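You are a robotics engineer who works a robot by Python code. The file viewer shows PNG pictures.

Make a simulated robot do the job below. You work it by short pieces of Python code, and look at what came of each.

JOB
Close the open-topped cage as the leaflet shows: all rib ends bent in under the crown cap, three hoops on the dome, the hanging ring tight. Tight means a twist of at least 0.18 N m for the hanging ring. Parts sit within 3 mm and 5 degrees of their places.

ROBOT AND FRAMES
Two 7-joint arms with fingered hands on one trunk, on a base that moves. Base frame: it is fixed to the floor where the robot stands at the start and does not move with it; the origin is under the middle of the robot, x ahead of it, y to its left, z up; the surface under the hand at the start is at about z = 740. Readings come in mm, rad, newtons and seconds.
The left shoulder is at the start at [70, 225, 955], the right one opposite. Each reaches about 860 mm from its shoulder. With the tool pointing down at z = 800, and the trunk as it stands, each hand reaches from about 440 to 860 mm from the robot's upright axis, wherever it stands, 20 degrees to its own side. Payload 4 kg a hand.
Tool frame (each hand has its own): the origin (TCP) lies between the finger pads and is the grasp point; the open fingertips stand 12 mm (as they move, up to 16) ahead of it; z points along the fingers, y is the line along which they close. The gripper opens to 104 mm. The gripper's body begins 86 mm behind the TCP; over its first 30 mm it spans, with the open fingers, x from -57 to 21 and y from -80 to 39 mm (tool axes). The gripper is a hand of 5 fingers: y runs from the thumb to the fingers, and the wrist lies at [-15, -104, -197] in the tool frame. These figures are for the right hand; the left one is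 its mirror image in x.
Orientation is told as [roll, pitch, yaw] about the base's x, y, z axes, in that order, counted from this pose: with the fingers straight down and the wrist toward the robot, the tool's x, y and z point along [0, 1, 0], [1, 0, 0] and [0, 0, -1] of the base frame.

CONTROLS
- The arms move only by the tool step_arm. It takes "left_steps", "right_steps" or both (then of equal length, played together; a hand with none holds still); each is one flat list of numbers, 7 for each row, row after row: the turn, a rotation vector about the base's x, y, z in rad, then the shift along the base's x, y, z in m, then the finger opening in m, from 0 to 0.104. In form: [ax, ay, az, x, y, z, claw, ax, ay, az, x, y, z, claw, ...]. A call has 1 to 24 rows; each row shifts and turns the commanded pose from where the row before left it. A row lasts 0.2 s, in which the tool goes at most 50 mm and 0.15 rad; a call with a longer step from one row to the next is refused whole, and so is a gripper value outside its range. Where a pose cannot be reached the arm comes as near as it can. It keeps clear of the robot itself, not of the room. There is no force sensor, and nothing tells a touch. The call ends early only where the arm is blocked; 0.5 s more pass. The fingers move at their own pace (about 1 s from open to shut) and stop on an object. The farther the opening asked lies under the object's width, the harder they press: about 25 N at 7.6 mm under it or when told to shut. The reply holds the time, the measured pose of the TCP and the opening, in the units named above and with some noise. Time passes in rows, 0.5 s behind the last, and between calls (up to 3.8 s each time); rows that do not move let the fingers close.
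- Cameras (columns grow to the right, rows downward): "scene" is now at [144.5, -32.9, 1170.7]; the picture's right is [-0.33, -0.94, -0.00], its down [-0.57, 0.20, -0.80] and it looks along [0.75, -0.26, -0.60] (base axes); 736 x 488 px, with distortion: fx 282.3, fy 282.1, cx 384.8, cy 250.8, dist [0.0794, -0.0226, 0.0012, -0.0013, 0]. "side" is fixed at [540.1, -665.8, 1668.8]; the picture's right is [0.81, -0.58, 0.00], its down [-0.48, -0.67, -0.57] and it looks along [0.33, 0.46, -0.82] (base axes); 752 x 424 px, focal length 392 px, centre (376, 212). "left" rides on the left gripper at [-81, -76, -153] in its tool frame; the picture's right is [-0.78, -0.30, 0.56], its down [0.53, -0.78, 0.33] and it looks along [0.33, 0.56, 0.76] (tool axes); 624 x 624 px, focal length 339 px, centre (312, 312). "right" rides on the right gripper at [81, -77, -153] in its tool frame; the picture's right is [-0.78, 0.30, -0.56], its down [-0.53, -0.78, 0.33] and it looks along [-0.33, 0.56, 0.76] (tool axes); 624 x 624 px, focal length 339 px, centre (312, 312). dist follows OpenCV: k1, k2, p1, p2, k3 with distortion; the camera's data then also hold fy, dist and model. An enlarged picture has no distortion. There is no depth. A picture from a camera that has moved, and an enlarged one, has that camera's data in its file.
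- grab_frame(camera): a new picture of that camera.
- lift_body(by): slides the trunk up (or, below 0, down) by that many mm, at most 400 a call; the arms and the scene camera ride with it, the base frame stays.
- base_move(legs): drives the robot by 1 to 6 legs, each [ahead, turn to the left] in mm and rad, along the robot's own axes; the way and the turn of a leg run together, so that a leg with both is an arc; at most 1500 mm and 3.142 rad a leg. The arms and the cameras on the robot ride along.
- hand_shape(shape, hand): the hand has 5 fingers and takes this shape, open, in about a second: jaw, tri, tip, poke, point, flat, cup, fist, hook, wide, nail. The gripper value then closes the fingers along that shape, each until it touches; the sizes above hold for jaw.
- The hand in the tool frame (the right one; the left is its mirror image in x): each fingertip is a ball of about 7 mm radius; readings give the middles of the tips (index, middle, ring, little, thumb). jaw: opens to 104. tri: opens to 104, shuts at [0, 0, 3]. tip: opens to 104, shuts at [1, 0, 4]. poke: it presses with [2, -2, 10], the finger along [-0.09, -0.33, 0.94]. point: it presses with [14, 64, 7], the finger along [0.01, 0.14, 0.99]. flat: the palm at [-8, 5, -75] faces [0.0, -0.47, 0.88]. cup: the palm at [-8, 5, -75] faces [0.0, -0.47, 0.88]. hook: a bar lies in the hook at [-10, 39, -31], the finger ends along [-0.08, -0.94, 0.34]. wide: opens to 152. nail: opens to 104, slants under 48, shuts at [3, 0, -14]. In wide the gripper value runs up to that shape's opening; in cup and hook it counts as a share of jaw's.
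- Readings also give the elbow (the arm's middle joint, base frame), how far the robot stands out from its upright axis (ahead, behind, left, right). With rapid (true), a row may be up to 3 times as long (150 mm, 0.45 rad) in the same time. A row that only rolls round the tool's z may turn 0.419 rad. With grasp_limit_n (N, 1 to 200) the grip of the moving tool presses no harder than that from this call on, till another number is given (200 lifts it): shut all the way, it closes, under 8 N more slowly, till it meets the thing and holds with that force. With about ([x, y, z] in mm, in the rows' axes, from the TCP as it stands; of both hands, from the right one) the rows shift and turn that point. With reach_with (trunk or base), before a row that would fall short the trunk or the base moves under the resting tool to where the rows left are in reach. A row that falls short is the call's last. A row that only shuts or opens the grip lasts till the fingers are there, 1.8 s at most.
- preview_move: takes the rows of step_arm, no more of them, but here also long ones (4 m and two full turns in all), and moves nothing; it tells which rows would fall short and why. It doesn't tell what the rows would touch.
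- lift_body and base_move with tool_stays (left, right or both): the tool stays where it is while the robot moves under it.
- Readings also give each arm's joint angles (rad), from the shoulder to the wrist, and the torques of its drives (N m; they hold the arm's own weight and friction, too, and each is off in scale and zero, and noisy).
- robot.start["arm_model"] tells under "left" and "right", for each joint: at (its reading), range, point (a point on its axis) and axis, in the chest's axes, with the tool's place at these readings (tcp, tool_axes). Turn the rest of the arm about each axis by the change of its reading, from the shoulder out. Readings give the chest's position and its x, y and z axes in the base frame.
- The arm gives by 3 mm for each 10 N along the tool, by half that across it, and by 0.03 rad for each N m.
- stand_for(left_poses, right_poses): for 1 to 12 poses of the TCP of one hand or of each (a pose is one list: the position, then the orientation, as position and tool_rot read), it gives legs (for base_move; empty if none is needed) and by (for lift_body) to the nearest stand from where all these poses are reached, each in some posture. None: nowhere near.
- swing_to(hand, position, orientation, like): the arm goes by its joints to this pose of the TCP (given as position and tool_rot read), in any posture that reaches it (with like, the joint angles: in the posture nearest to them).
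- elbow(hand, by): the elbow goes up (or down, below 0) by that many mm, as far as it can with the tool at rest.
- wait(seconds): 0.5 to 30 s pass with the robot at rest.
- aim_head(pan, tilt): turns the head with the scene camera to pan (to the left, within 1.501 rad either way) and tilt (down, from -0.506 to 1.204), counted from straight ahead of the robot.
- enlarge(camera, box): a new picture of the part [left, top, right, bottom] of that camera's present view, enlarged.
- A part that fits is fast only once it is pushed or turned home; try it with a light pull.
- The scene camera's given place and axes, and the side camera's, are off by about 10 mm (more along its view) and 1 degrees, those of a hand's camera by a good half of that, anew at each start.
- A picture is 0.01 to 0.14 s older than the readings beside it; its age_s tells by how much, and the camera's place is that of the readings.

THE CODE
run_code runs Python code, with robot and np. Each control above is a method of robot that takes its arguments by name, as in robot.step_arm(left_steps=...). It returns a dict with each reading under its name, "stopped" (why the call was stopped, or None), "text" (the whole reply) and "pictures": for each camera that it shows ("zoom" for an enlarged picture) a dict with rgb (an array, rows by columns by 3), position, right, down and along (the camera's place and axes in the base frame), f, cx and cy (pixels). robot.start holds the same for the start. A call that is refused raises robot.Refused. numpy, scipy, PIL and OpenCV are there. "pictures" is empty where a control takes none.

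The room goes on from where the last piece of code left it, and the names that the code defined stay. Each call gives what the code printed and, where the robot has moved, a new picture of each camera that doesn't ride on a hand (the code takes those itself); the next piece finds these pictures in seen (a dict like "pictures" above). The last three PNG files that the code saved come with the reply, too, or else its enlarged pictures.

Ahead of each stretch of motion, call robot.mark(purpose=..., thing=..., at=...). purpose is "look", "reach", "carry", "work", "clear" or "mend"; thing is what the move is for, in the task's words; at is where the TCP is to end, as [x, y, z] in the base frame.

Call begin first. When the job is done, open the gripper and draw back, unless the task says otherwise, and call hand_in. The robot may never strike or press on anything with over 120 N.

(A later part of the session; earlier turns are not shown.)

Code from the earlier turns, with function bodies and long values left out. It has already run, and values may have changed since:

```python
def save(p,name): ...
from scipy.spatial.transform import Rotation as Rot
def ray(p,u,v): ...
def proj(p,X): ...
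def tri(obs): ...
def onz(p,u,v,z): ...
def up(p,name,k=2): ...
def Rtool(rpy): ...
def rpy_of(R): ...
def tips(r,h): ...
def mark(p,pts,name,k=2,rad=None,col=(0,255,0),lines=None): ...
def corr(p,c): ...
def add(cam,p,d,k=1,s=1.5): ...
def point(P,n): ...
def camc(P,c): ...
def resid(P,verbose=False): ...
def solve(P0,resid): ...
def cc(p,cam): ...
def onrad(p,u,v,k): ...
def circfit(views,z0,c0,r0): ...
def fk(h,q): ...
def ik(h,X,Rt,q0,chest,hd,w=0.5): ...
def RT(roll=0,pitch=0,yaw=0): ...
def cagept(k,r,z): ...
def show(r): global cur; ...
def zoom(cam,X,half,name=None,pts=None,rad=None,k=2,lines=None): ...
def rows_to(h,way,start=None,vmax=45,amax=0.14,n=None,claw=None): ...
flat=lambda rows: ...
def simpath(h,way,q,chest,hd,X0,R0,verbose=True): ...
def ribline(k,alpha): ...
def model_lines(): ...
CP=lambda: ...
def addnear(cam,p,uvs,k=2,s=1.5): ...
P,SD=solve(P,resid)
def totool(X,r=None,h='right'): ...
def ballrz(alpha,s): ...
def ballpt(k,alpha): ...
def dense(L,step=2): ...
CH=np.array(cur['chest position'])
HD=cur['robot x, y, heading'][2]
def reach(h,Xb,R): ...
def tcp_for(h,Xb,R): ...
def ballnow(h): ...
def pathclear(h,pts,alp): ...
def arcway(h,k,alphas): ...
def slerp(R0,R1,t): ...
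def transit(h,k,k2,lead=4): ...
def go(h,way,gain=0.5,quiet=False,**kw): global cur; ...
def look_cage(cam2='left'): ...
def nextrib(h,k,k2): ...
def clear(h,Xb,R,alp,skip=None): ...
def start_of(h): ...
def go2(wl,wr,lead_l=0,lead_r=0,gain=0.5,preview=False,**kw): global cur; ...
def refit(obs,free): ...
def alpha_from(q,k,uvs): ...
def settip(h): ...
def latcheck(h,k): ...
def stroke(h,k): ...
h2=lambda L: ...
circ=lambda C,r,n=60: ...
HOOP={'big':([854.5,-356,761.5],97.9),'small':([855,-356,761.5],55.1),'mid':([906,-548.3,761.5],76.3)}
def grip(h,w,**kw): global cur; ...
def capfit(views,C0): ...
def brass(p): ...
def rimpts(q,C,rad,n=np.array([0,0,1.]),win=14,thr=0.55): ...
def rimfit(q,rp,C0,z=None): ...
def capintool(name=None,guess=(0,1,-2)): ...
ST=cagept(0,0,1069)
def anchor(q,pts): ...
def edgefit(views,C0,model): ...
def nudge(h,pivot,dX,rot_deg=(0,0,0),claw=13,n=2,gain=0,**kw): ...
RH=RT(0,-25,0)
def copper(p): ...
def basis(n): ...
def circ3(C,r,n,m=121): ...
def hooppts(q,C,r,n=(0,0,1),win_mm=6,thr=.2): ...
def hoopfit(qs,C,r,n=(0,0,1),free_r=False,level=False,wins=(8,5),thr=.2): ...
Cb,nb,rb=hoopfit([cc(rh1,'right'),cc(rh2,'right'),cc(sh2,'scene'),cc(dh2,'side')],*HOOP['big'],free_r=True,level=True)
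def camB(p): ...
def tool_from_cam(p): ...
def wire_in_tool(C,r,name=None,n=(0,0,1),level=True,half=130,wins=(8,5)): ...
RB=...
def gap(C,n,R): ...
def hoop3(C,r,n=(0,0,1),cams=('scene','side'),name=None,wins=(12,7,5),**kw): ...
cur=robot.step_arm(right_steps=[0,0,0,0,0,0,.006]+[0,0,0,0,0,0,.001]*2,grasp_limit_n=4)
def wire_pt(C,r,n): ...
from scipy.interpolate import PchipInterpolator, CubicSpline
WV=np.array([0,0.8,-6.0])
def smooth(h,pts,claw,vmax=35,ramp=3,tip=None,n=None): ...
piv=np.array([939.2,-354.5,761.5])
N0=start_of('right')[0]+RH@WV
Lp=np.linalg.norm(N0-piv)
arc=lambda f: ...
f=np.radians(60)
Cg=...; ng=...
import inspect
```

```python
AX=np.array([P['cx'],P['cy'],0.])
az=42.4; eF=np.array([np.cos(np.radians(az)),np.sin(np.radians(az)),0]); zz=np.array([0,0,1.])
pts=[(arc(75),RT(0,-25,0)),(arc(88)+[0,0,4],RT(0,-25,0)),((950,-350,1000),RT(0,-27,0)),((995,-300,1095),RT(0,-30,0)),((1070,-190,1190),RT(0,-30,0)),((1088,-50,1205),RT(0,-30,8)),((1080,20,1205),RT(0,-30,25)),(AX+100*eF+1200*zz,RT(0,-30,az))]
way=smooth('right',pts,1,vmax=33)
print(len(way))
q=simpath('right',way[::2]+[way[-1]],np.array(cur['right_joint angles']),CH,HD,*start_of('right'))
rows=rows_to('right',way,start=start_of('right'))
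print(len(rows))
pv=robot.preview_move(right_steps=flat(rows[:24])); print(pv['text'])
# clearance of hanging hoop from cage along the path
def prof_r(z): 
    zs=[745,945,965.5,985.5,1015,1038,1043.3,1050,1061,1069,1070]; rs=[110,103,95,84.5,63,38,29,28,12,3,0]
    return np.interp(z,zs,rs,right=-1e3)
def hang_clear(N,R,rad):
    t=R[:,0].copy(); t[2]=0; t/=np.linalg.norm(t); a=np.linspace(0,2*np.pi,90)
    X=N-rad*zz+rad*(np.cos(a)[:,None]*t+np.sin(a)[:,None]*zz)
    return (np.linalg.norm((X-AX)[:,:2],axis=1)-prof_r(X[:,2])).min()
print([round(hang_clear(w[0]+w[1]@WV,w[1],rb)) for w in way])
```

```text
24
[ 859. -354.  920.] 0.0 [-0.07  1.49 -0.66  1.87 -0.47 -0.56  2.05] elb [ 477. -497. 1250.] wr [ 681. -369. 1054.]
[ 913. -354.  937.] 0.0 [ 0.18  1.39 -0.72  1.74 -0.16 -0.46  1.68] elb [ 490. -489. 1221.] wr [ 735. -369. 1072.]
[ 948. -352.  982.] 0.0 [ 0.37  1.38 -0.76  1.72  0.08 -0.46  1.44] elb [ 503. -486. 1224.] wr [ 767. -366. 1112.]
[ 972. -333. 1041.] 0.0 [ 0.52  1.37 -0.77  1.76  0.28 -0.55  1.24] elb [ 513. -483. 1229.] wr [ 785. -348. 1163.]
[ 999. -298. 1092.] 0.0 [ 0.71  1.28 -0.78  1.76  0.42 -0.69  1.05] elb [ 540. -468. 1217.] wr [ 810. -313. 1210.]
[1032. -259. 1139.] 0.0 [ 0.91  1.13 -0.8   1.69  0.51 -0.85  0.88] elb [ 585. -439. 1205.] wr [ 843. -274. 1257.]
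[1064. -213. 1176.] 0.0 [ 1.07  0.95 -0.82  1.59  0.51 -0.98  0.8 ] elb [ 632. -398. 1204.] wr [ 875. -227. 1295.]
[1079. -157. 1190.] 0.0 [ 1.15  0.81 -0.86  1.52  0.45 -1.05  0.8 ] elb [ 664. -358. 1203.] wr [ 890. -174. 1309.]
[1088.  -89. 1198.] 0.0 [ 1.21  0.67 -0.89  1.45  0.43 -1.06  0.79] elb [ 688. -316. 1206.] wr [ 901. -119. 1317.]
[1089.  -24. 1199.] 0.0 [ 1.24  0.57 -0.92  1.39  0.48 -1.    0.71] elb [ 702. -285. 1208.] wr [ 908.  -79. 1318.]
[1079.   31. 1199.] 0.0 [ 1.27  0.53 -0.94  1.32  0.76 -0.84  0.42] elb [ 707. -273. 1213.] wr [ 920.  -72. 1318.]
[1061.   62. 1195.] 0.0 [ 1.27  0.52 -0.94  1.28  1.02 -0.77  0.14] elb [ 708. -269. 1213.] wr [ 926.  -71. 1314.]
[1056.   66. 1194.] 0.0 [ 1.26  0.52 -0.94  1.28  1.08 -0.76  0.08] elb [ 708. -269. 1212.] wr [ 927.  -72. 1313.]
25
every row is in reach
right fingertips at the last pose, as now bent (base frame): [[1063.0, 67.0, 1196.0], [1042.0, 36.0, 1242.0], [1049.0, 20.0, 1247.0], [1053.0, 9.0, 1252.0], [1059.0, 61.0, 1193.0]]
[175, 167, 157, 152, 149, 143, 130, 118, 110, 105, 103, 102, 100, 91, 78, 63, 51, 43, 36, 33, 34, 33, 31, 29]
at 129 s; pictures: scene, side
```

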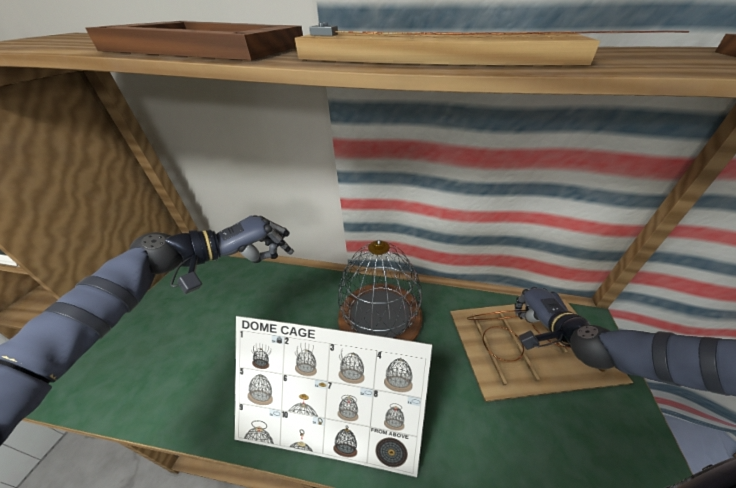

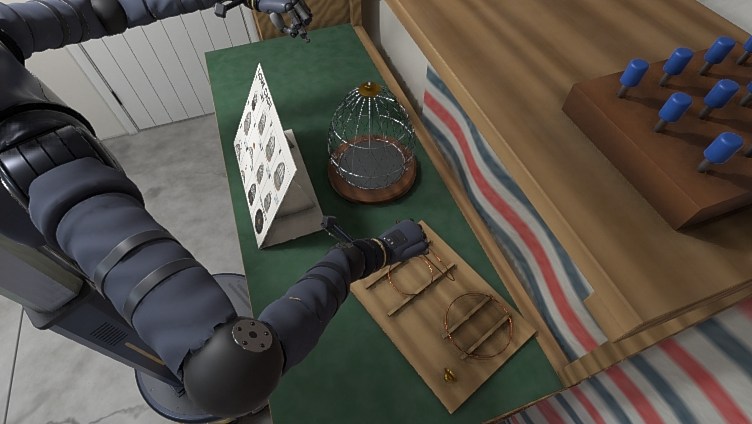

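```python
rows_to.__defaults__=(None,45,0.149,None,None)
way=smooth('right',pts,1,vmax=33,ramp=4,n=24)
print(len(rows_to('right',way,start=start_of('right'))), max(np.linalg.norm(np.diff([w[0] for w in way],axis=0),axis=1)))
robot.mark(purpose='carry',thing='large hoop',at=[float(a) for a in way[-1][0]])
r=go('right',way)
print(r['right_fingertips'],r['right_joint angles'],r['chest position'])
N0=np.array(r['right_position'])+Rtool(r['right_tool_rot'])@WV
zoom('left',N0-[0,0,110],170,'l.png',k=1); zoom('scene',N0-[0,0,110],170,'s.png',k=1); zoom('side',N0-[0,0,110],170,'d.png',k=1)
```

```text
25 37.645616692018194
right t 134.5 stop None rows 25 at [1054.7   67.4 1196.5] [ -0.1 -30.5  42.2] err [-1.57  1.05  2.1 ] [ 0.29 -0.39 -0.26] w 0.1 elb [ 708. -273. 1212.]
[[1.1, 4.1, 3.1], [-7.7, -3.5, -54.6], [-24.9, -5.7, -62.3], [-36.5, -6.3, -67.5], [-0.2, -4.2, 1.4]] [1.267, 0.524, -0.946, 1.293, 1.063, -0.754, 0.103] [286.7, 28.9, 1289.6]
at 135 s; pictures: scene, side, l.png, s.png, d.png
```

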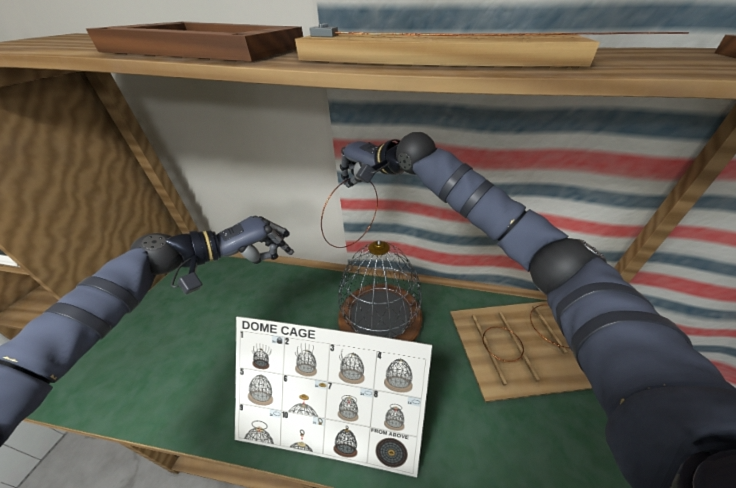

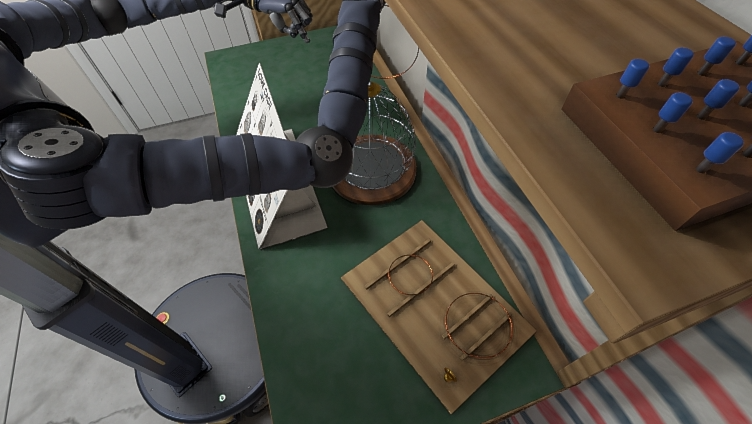

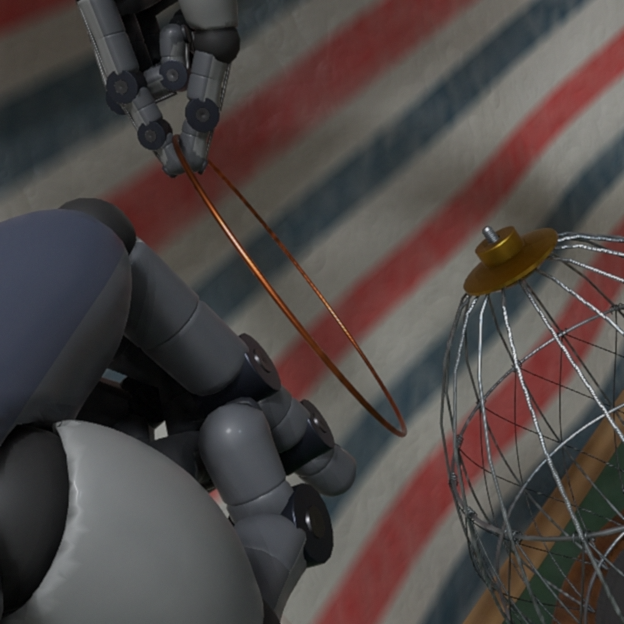

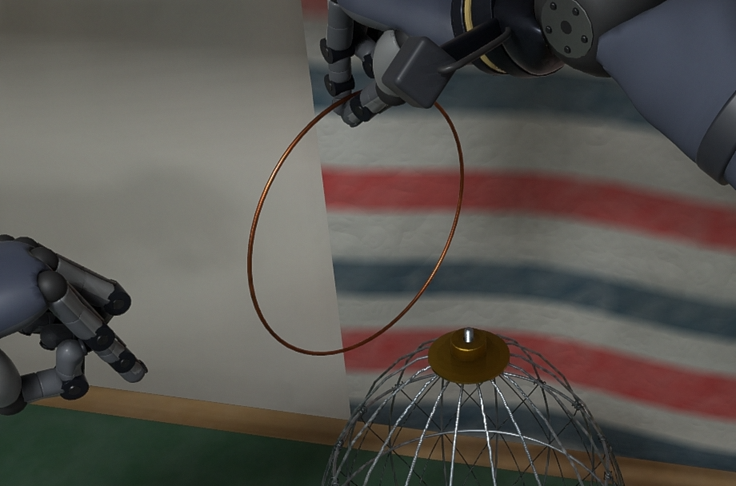

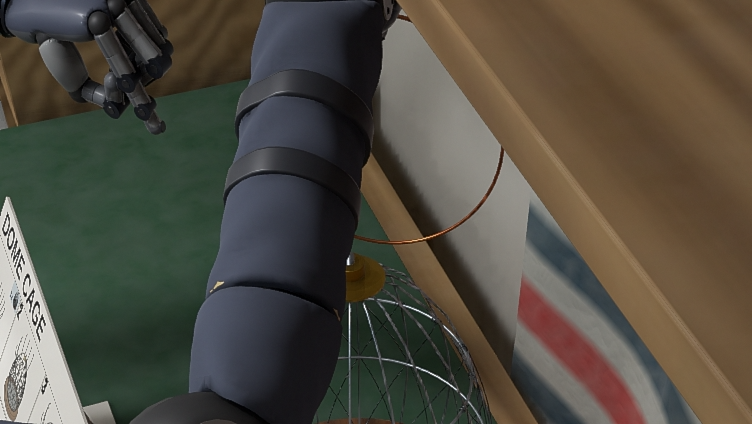

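```python
print(RB.shape, RB[0,[0,-1]])
from scipy.optimize import brentq
eN=-eF; tN=np.cross(zz,eN)
def hoop_pose(Bz,phi,R,e=None):
    """hoop resting on far side with its lowest point at height Bz, tilt phi; returns B,N,C,n (axis-centred)"""
    e=eN if e is None else e
    d=np.cos(np.radians(phi))*e+np.sin(np.radians(phi))*zz; n=np.cos(np.radians(phi))*zz-np.sin(np.radians(phi))*e
    a=np.linspace(0,2*np.pi,721); t=np.cross(zz,e)
    def g(rB):
        B=-e*rB+Bz*zz; C=B+R*d; X=C+R*(np.cos(a)[:,None]*d+np.sin(a)[:,None]*t)
        return np.linalg.norm(X[:,None]-RB.reshape(-1,3)[None,::3],axis=2).min()-2.7
    rB=np.interp(Bz,[945,965.5,985.5,1015,1038],[101.5,93.5,83,61.5,36.3])+14
    for i in range(60):
        s=g(rB)
        if s<.08: break
        rB-=s*.9
    B=-e*rB+Bz*zz; return B,B+2*R*d,B+R*d,n
for ph,Bz in [(90,1000),(75,994),(60,987),(45,980),(30,973),(20,969),(12,966.5),(8,966),(4,965),(2,964.5)]:
    B,N,C,n=hoop_pose(Bz,ph,rb); print(ph,'B',(B@eF).round(1),B[2],'N',(N@eN).round(1),N[2].round(1),gap(C,n,rb).round(1)[[14,15,0,1,2,3,4,5,6]])
```

```text
(16, 403, 3) [[ 110.     0.   885. ]
 [  11.     0.  1043.3]]
90 B 75.7 1000.0 N -75.7 1195.3 [-75.8 -51.2 -27.7 -10.7  -5.4 -13.8 -32.8 -57.   75.6]
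75 B 80.1 994.0 N -29.5 1182.7 [ 67.8 -49.  -26.4 -10.4  -5.4 -13.2 -31.2  49.2  73.3]
60 B 85.1 987.0 N 12.6 1156.2 [ 61.1  38.9  18.5  -9.7  -5.3 -12.2  22.8  44.1  66.1]
45 B 88.8 980.0 N 49.3 1118.1 [47.3 29.9 13.5  3.1 -0.1  4.9 17.  34.  50.9]
30 B 92.6 973.0 N 76.6 1070.7 [30.1 18.6  8.7  2.  -0.   3.2 10.7 21.3 32.4]
20 B 94.7 969.0 N 88.9 1035.8 [18.4 11.5  5.5  1.3 -0.   2.   6.8 13.  20. ]
12 B 96.0 966.5 N 95.1 1007.1 [10.5  6.6  3.1  0.7  0.   1.1  3.9  7.5 11.3]
8 B 96.2 966.0 N 97.2 993.2 [7.2 4.5 2.  0.4 0.  0.7 2.5 5.1 7.8]
4 B 107.7 965.0 N 87.2 978.6 [ 4.   6.3  8.5  9.9 10.3  9.7  8.   5.8  3.5]
2 B 107.9 964.5 N 87.3 971.3 [ 2.1  5.3  8.   9.8 10.3  9.5  7.4  4.5  1.4]
at 135 s; pictures: none, as the robot has not moved
```

```python
eL=np.array([np.cos(np.radians(146.25)),np.sin(np.radians(146.25)),0])
RBf=RB.reshape(-1,3); RBfar=RBf[(RBf@eL<0)][::2]
def hoop_pose(Bz,phi,R):
    e=eL; d=np.cos(np.radians(phi))*e+np.sin(np.radians(phi))*zz; n=np.cos(np.radians(phi))*zz-np.sin(np.radians(phi))*e
    rB=np.interp(Bz,[945,965.5,985.5,1015,1038],[101.5,93.5,83,61.5,36.3])+6
    for i in range(80):
        C=-e*rB+Bz*zz+R*d; D=RBfar-C; h=D@n; s=np.hypot(np.linalg.norm(D-h[:,None]*n,axis=1)-R,h).min()-2.7
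        if s<.03: break
        rB-=s*.9
    B=-e*rB+Bz*zz; N=B+2*R*d
    return rB,N@e,N[2],gap(B+R*d,n,R)
for ph,Bz in [(90,1000),(75,994),(60,987),(45,980),(30,973),(20,969),(12,966.5),(8,966),(4,965),(2,964.5),(1,964)]:
    rB,rN,zN,g=hoop_pose(Bz,ph,rb); print(ph,'B',round(rB,1),Bz,'N',round(rN,1),round(zN,1),g.round(1)[[15,0,1,2,3,4,5,6]])
```

```text
90 B 73.7 1000 N -73.7 1195.3 [ -5.4 -18.3 -39.9 -64.5  81.3  87.7  90.6  92.2]
75 B 78.2 994 N -27.6 1182.7 [ -5.4 -17.5 -38.   56.7  80.1  93.9  97.1  98.9]
60 B 83.5 987 N 14.2 1156.2 [ -5.4 -16.1  29.2  51.2  73.   90.5 101.4 106.2]
45 B 87.8 980 N 50.4 1118.1 [ 0.   7.8 22.4 40.1 56.4 68.3 74.2 76.4]
30 B 91.9 973 N 77.3 1070.7 [ 0.   5.1 13.9 25.5 35.8 43.  47.5 49. ]
20 B 94.3 969 N 89.3 1035.8 [ 0.   3.3  8.8 15.3 22.6 27.8 30.7 31.9]
12 B 95.8 966.5 N 95.3 1007.1 [ 0.   1.9  5.1  8.9 12.6 16.  18.5 19.8]
8 B 96.1 966 N 97.4 993.2 [ 0.   1.2  3.4  6.1  8.8 11.1 12.7 13.5]
4 B 96.5 965 N 98.3 978.6 [0.  0.6 1.6 3.1 4.7 6.  7.1 7.6]
2 B 96.8 964.5 N 98.5 971.3 [0.  0.3 0.9 1.7 2.6 3.4 4.  4.4]
1 B 97.0 964 N 98.3 967.4 [0.  0.2 0.6 1.  1.5 2.  2.3 2.5]
at 135 s; pictures: none, as the robot has not moved
```

```python
RN=RT(0,-30,az)
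Np=lambda r,z:AX+r*eN+z*zz
pts=[(Np(*a),RN) for a in [(-70,1196),(-27.6,1183),(14.2,1156.5),(50.4,1118),(77,1071),(89,1036),(97,993.5)]]
way=smooth('right',pts,1,vmax=22,ramp=3)
q=simpath('right',way[::3]+[way[-1]],np.array(cur['right_joint angles']),CH,HD,*start_of('right'))
print(len(way))
robot.mark(purpose='carry',thing='large hoop',at=[float(a) for a in way[-1][0]])
r=go('right',way)
zoom('left',AX+990*zz,130,'l.png',k=1); zoom('scene',AX+990*zz,130,'s.png',k=1); zoom('right',AX+980*zz,130,'r.png',k=1)
```

```text
[1051.   62. 1195.] 0.0 [ 1.26  0.54 -0.94  1.32  1.07 -0.76  0.1 ] elb [ 706. -277. 1211.] wr [ 921.  -76. 1313.]
[1011.   25. 1182.] 0.0 [ 1.17  0.7  -0.92  1.55  1.05 -0.77  0.19] elb [ 681. -327. 1198.] wr [ 882. -113. 1300.]
[ 972.  -11. 1151.] 0.0 [ 1.04  0.86 -0.89  1.74  1.02 -0.72  0.25] elb [ 645. -374. 1185.] wr [ 842. -149. 1269.]
[ 941.  -39. 1104.] 0.0 [ 0.88  0.98 -0.88  1.85  0.97 -0.6   0.3 ] elb [ 609. -408. 1175.] wr [ 812. -177. 1223.]
[ 921.  -57. 1049.] 0.0 [ 0.72  1.04 -0.88  1.88  0.87 -0.46  0.33] elb [ 581. -424. 1163.] wr [ 791. -196. 1167.]
[911. -66. 995.] 0.0 [ 0.6   1.03 -0.88  1.83  0.78 -0.35  0.33] elb [ 565. -425. 1145.] wr [ 782. -204. 1113.]
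[911. -66. 988.] 0.0 [ 0.58  1.02 -0.88  1.82  0.77 -0.33  0.33] elb [ 564. -424. 1142.] wr [ 781. -205. 1107.]
17
right t 138.4 stop None rows 17 at [912.  -65.4 986.3] [ -0.1 -29.7  42.6] err [ 1.2   1.09 -1.6 ] [-0.25  0.2   0.14] w 0.1 elb [ 567. -422. 1143.]
at 138 s; pictures: scene, side, l.png, s.png, r.png
```

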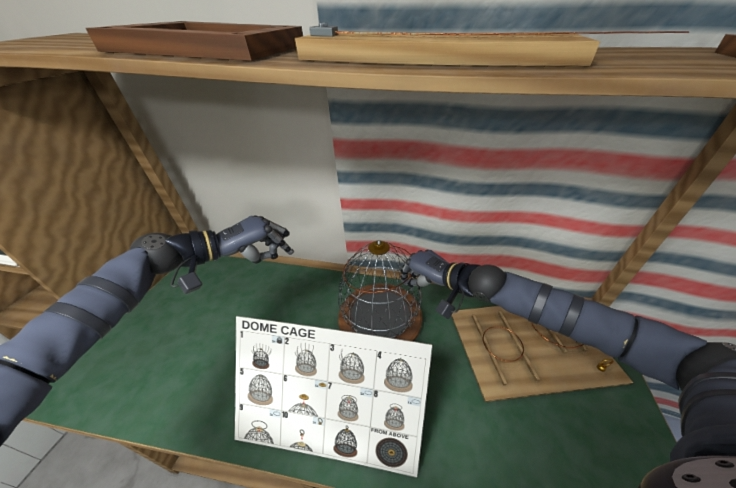

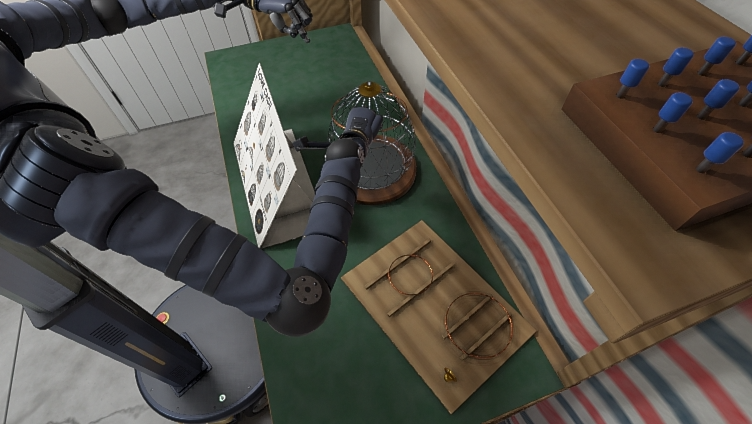

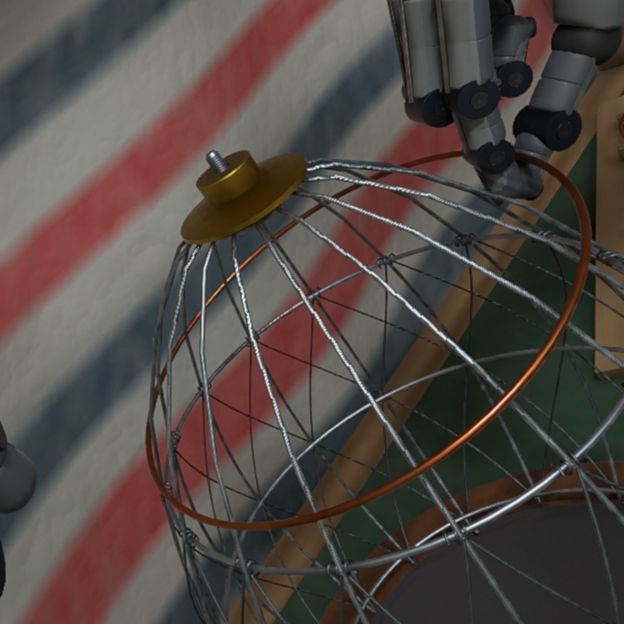

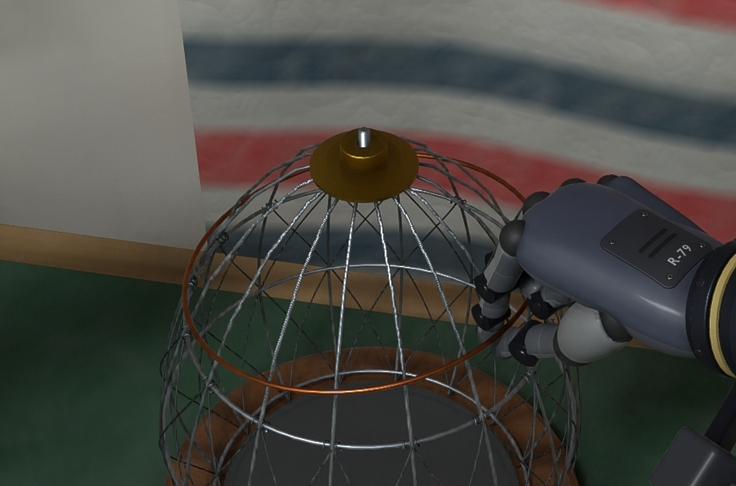

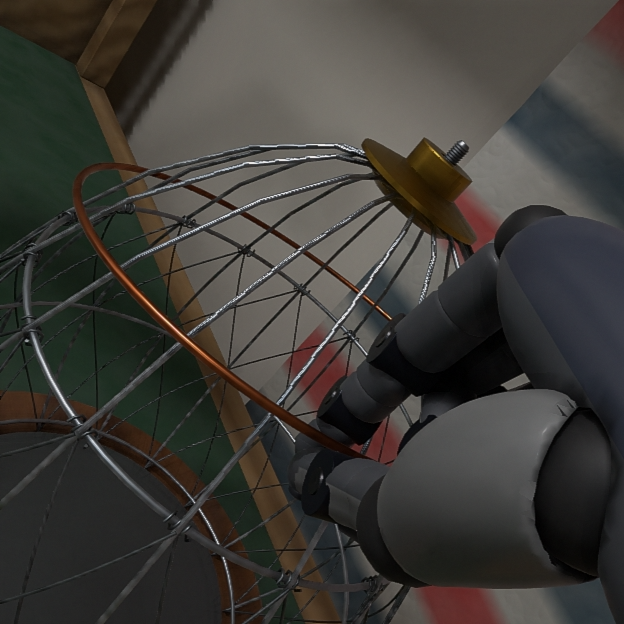

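```python
ph=np.radians(8); n0=np.cos(ph)*zz-np.sin(ph)*eN; C0=AX+979*zz
qs={c:cc(zoom(c,AX+990*zz,130),c) for c in ['left','scene','right','side']}
for c in qs:
    try: hoopfit([qs[c]],C0,rb,n0,wins=(14,8,5))
    except Exception as e: print(c,e)
C,n,_=hoopfit([qs['left'],qs['scene']],C0,rb,n0,wins=(14,8,5))
for c in ['left','scene','right']:
    mark(qs[c],[ST],c+'.png',k=2,lines=[circ3(C,rb,n),circ(AX+P['zh']*zz,P['rh'])])
```

```text
hoop [ 247.3   714.21 1791.86] tilt [-65.84  63.34] r 97.67 n [0] rms 0.0
hoop [ 150.69   39.92 1874.32] tilt [-62.47  76.88] r 97.67 n [0] rms 0.0
hoop [977.54  -0.12 979.58] tilt [4.76 7.77] r 97.67 n [63] rms 0.13
hoop [977.93  -1.69 980.79] tilt [4.56 7.87] r 97.67 n [75] rms 0.12
hoop [976.39  -0.7  982.49] tilt [4.56 7.96] r 97.67 n [72, 55] rms 0.37
at 138 s; pictures: left.png, scene.png, right.png
```

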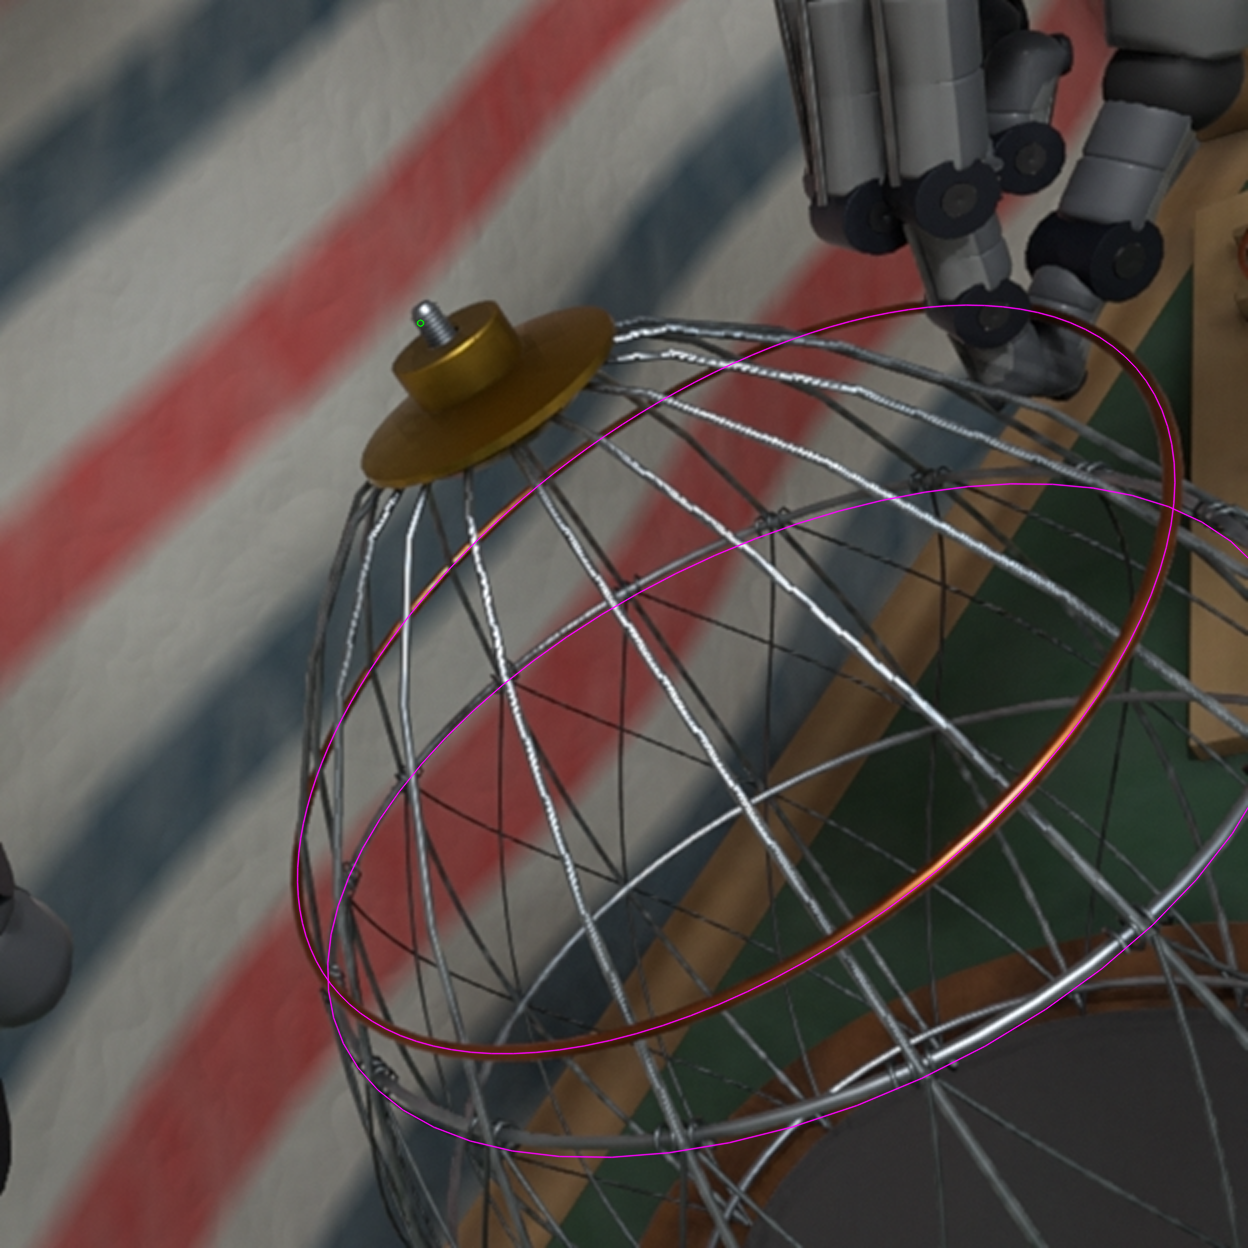

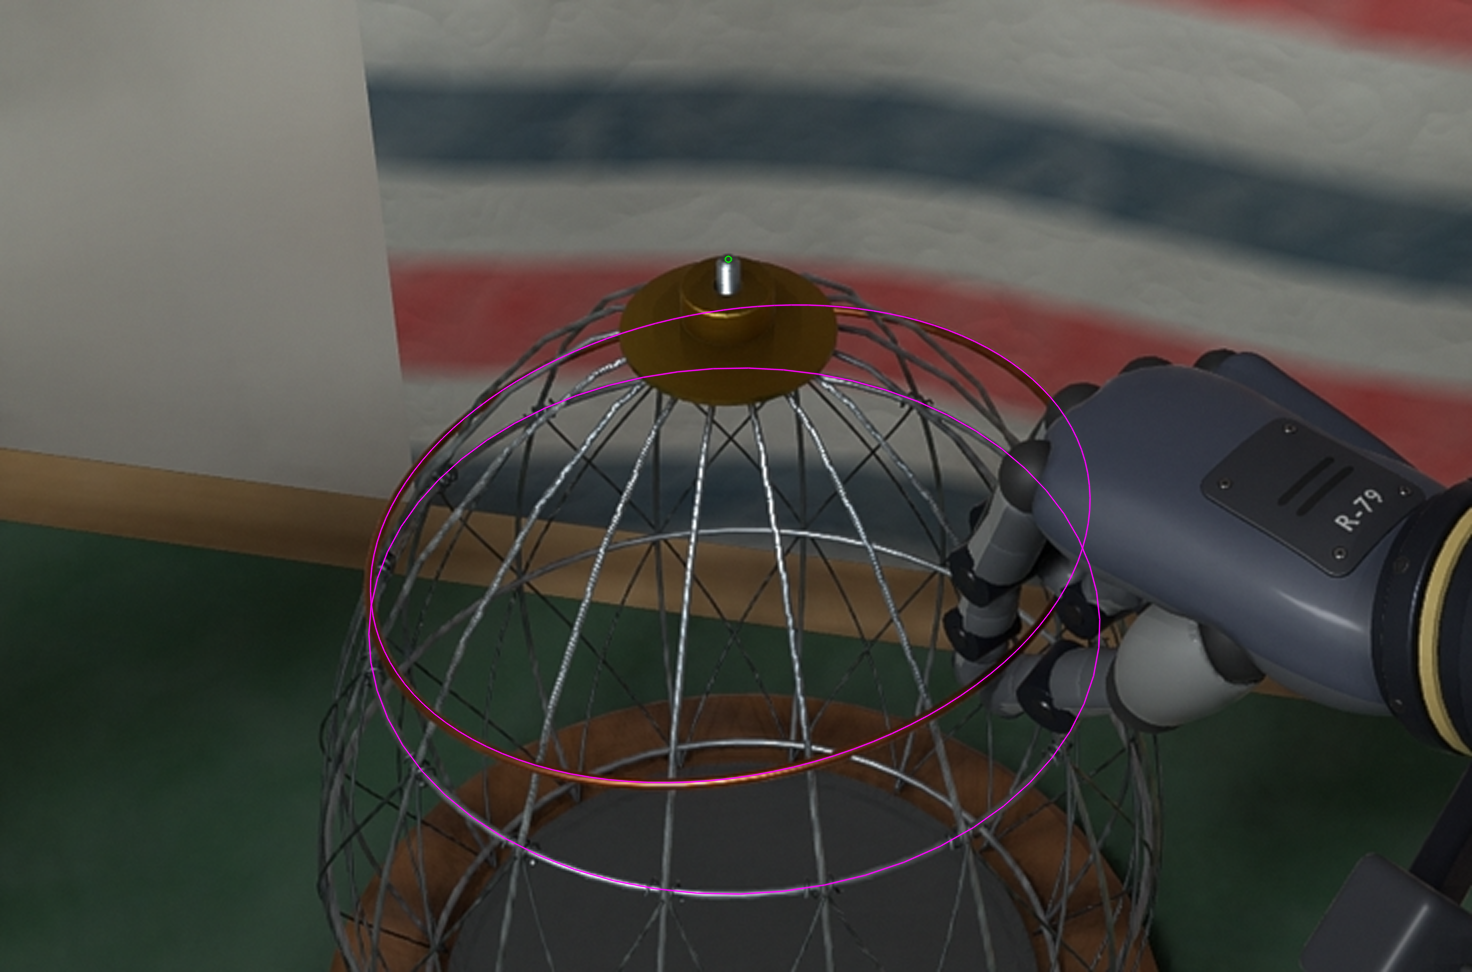

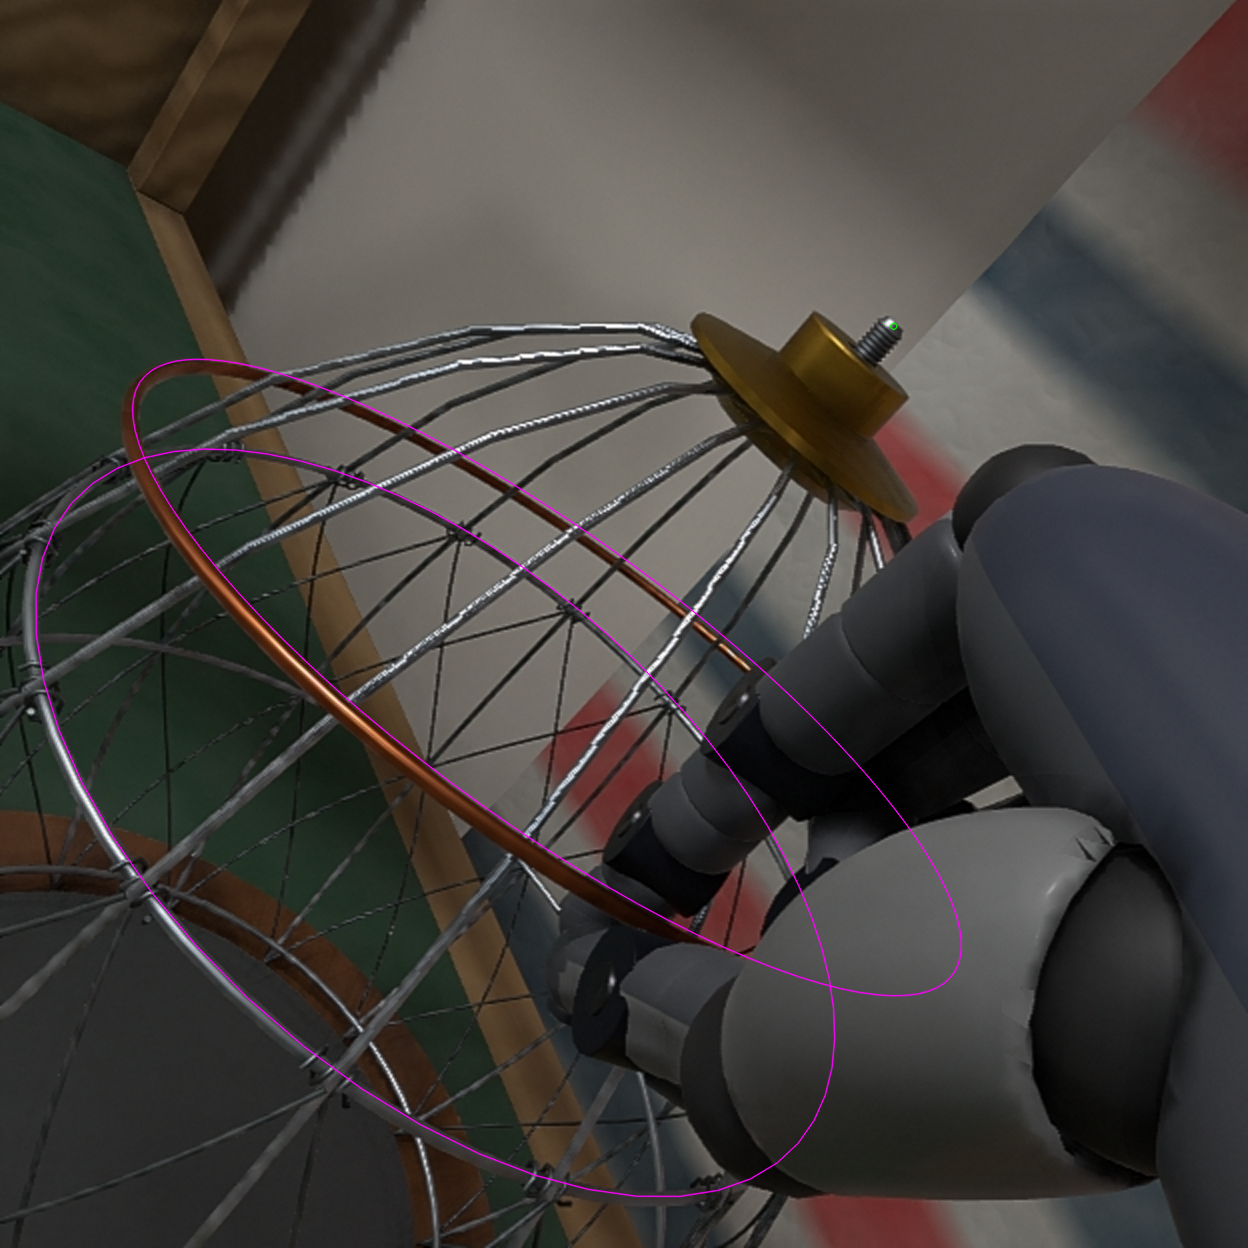

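```python
Rloc=Rot.from_euler('z',-P['phi'],degrees=True).as_matrix()
lat=np.cross(zz,eF)
def rep(C,n,R,e=None):
    e=eF if e is None else e; l=np.cross(zz,e); d=C-AX
    print('  off fwd %.1f lat %.1f z %.1f | tilt fwd %.1f lat %.1f tot %.1f'%(d@e,d@l,d[2],np.degrees(np.arcsin(n@e)),np.degrees(np.arcsin(n@l)),np.degrees(np.arccos(n[2]))),'gaps',gap(Rloc@d,Rloc@n,R).round(1))
for c in qs:
    o=hoopfit([qs[c]],C,rb,n,wins=(6,5)); rep(o[0],o[1],rb)
o=hoopfit([qs['scene'],qs['side']],C,rb,n,wins=(6,5)); rep(o[0],o[1],rb)
Xs=circ3(o[0],rb,o[1],721); Xt=np.array(cur['right_position']); Rt=Rtool(cur['right_tool_rot']); Wt=(Xs-Xt)@Rt; i=np.abs(Wt[:,0])+1e3*(np.linalg.norm(Wt,axis=1)>40); print(Wt[i.argmin()])
print('tcp lat',(Xt-AX)@lat,'r',(Xt-AX)@eN)
```

```text
hoop [976.56  -0.68 982.6 ] tilt [4.61 7.93] r 97.67 n [75] rms 0.11
  off fwd -1.8 lat 4.3 z 982.6 | tilt fwd 8.7 lat 2.7 tot 9.1 gaps [ 1.6  4.6  8.3 12.  14.9 16.5 16.9 16.2 14.4 11.6  8.6  5.6  2.9  0.7 -0.4 -0.1]
hoop [963.05  -1.84 997.88] tilt [4.68 9.82] r 97.67 n [55] rms 0.44
  off fwd -12.5 lat 12.5 z 997.9 | tilt fwd 10.0 lat 4.1 tot 10.8 gaps [ 1.5  8.3 16.7 25.4 32.4 36.3 36.4 32.5 26.2 18.9 11.6  5.  -0.3 -3.8 -5.  -3.1]
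hoop [977.24  -0.46 979.78] tilt [4.8  7.76] r 97.67 n [61] rms 0.22
  off fwd -1.1 lat 4.0 z 979.8 | tilt fwd 8.7 lat 2.5 tot 9.1 gaps [ 1.   3.7  7.1 10.6 13.3 14.7 14.8 14.1 12.3  9.9  7.3  4.6  1.9 -0.1 -1.2 -0.7]
hoop [977.94  -1.67 980.77] tilt [4.57 7.87] r 97.67 n [75] rms 0.12
  off fwd -1.4 lat 2.6 z 980.8 | tilt fwd 8.6 lat 2.7 tot 9.1 gaps [ 0.5  2.8  6.2  9.7 12.6 14.5 15.3 15.1 13.8 11.7  9.2  6.3  3.4  0.9 -0.6 -0.8]
hoop [978.75  -0.26 979.21] tilt [4.47 7.78] r 97.68 n [56, 75] rms 0.37
  off fwd 0.1 lat 3.1 z 979.2 | tilt fwd 8.5 lat 2.7 tot 8.9 gaps [ 1.5  3.5  6.3  9.2 11.5 12.9 13.2 12.8 11.6  9.8  7.8  5.5  3.2  1.3  0.1  0.3]
[ 0.2   0.85 -8.18]
tcp lat -0.006153697756590758 r 93.07244289159911
at 138 s; pictures: none, as the robot has not moved
```

```python
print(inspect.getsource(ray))
qL,_,_=anchor(qs['left'],[(ST,np.array([425,308])/2)])
def onplane(q,uv,X0,nrm):
    o,d=q['position'],ray(q,uv)
    d=d[1] if isinstance(d,tuple) else d
    d=np.ravel(d); return o+d*((X0-o)@nrm)/(d@nrm)
for name,uv,xt in [('midPIP',(855,215),-11),('midPIP front',(812,225),-11),('midPIP bot',(860,252),-11),('idxPIP',(955,200),8),('idxDIP',(992,317),8),('idx tip back',(965,370),2),('tip end',(1030,400),0),('thumb IP',(1095,258),8),('thumb tip out',(1086,375),0),('prox front',(778,20),-11)]:
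    X=onplane(qL,np.array(uv)/2,Xt+Rt[:,0]*xt,Rt[:,0]); print(name,((X-Xt)@Rt).round(1),'r',np.linalg.norm((X-AX)[:2]).round(1),'z',X[2].round(1))
z=zoom('left',Xt+15*zz,45,'l.png',k=1,pts=Xt+np.array(cur['right_fingertips'])[[0,4]]@Rt.T,rad=7)
```

```text
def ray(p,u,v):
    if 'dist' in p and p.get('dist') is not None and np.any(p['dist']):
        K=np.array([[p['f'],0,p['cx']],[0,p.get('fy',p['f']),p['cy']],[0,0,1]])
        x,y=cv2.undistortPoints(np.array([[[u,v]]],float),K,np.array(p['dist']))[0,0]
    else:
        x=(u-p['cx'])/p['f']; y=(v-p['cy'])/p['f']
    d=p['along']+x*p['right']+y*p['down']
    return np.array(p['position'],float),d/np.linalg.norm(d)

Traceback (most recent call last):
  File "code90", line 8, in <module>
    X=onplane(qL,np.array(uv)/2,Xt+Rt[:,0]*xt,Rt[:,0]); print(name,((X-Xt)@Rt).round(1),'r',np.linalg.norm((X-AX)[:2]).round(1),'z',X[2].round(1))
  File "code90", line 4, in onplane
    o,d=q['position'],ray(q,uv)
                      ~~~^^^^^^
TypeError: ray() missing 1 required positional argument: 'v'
at 138 s; pictures: none, as the robot has not moved
```

```python
def onplane(q,uv,X0,nrm):
    o,d=ray(q,*uv); return o+d*((X0-o)@nrm)/(d@nrm)
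FP={}
for name,uv,xt in [('midPIP',(855,215),-11),('midPIP front',(812,225),-11),('midPIP bot',(860,252),-11),('idxPIP',(955,200),8),('idxDIP',(992,317),8),('idx tip back',(965,370),2),('tip end',(1030,400),0),('thumb IP',(1095,258),8),('thumb tip out',(1086,375),0),('prox front',(778,20),-11)]:
    X=onplane(qL,np.array(uv)/2,Xt+Rt[:,0]*xt,Rt[:,0]); FP[name]=(X-Xt)@Rt; print(name,FP[name].round(1),'r',np.linalg.norm((X-AX)[:2]).round(1),'z',X[2].round(1))
z=zoom('left',Xt+15*zz,45,'l.png',k=1,pts=Xt+np.array(cur['right_fingertips'])[[0,4]]@Rt.T,rad=7)
```

```text
midPIP [-11.   30.1 -31.1] r 83.0 z 1028.3
midPIP front [-11.   38.9 -30.3] r 75.0 z 1031.9
midPIP bot [-11.   29.  -23.5] r 80.2 z 1021.1
idxPIP [  8.   20.9 -34. ] r 92.1 z 1026.2
idxDIP [  8.   13.  -10.3] r 87.3 z 1001.6
idx tip back [ 2.  14.5  1. ] r 80.0 z 992.6
tip end [-0.  -0.3  9.5] r 88.6 z 977.9
thumb IP [  8.   -6.9 -19.1] r 108.9 z 999.5
thumb tip out [  0.  -11.6   5.9] r 100.2 z 975.4
prox front [-11.   45.8 -71.4] r 89.3 z 1071.0
at 138 s; pictures: l.png
```

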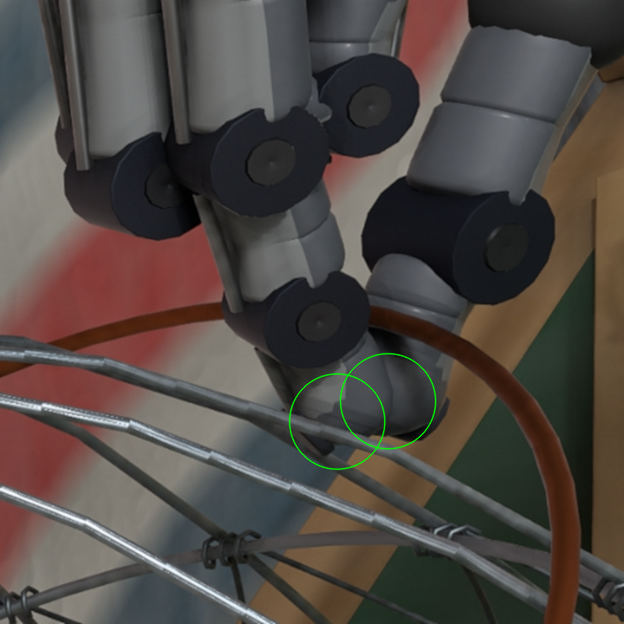

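```python
WV=np.array([0,.8,-7.])
RN2=RT(0,-35,az)
def hlook(C,n,R,cams=('left','right','side'),name=None,wins=(8,5),e=None,half=None):
    global qs
    qs={c:cc(zoom(c,C+5*zz,half or R+32),c) for c in set(cams)|{'scene'}}; outs={}
    for c in cams:
        try:
            o=hoopfit([qs[c]],C,R,n,wins=wins); print(c,end=' '); rep(o[0],o[1],R,e); outs[c]=o
        except Exception as ex: print(c,ex)
    o=hoopfit([qs['scene'],qs['side']],C,R,n,wins=wins); print('scene+side',end=' '); rep(o[0],o[1],R,e)
    if name:
        for c in name: mark(qs[c],[ST],c+'.png',k=1,lines=[circ3(*(lambda t:(t[0],R,t[1]))(outs.get(c,o)))])
    return o[0],o[1]
N1=Np(98.3,972)-4*lat
robot.mark(purpose='carry',thing='large hoop',at=[float(a) for a in N1-RN2@WV])
r=go('right',smooth('right',[(N1,RN2)],1,vmax=7,ramp=2))
ph=np.radians(2.5); C,n=hlook(AX+968*zz,np.cos(ph)*zz-np.sin(ph)*eN+.02*lat,rb,name=['left','scene','right'])
```

```text
right t 139.6 stop None rows 5 at [914.  -70.2 966.1] [  0.  -34.7  42.1] err [ 0.69 -0.59  0.29] [-0.23  0.25 -0.29] w 0.1 elb [ 552. -423. 1123.]
hoop [977.57  -2.59 971.54] tilt [1.08 2.97] r 97.67 n [78] rms 0.15
left   off fwd -2.3 lat 2.2 z 971.5 | tilt fwd 2.8 lat 1.5 tot 3.2 gaps [ 0.6  2.   3.6  5.3  6.8  7.7  8.1  7.7  6.7  5.4  3.8  2.2  0.8 -0.2 -0.6 -0.3]
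hoop [979.75   0.18 969.35] tilt [1.12 2.78] r 97.67 n [64] rms 0.22
right   off fwd 1.2 lat 2.7 z 969.4 | tilt fwd 2.7 lat 1.3 tot 3.0 gaps [2.9 3.6 4.2 4.4 4.6 4.5 4.1 3.5 2.8 2.1 1.6 1.2 1.  1.1 1.6 2.2]
hoop [978.7   -3.5  970.04] tilt [0.9  2.78] r 97.67 n [67] rms 0.18
side   off fwd -2.1 lat 0.7 z 970.0 | tilt fwd 2.5 lat 1.4 tot 2.9 gaps [-0.3  0.6  1.8  3.3  4.8  6.   6.7  6.9  6.5  5.5  4.2  2.8  1.3  0.1 -0.6 -0.7]
hoop [979.53  -2.04 968.35] tilt [0.76 2.73] r 97.68 n [71, 66] rms 0.36
scene+side   off fwd -0.5 lat 1.2 z 968.3 | tilt fwd 2.4 lat 1.5 tot 2.8 gaps [0.6 1.2 2.  2.8 3.5 4.2 4.5 4.5 4.2 3.6 2.8 1.9 1.1 0.5 0.2 0.3]
at 140 s; pictures: scene, side, left.png, scene.png, right.png
```

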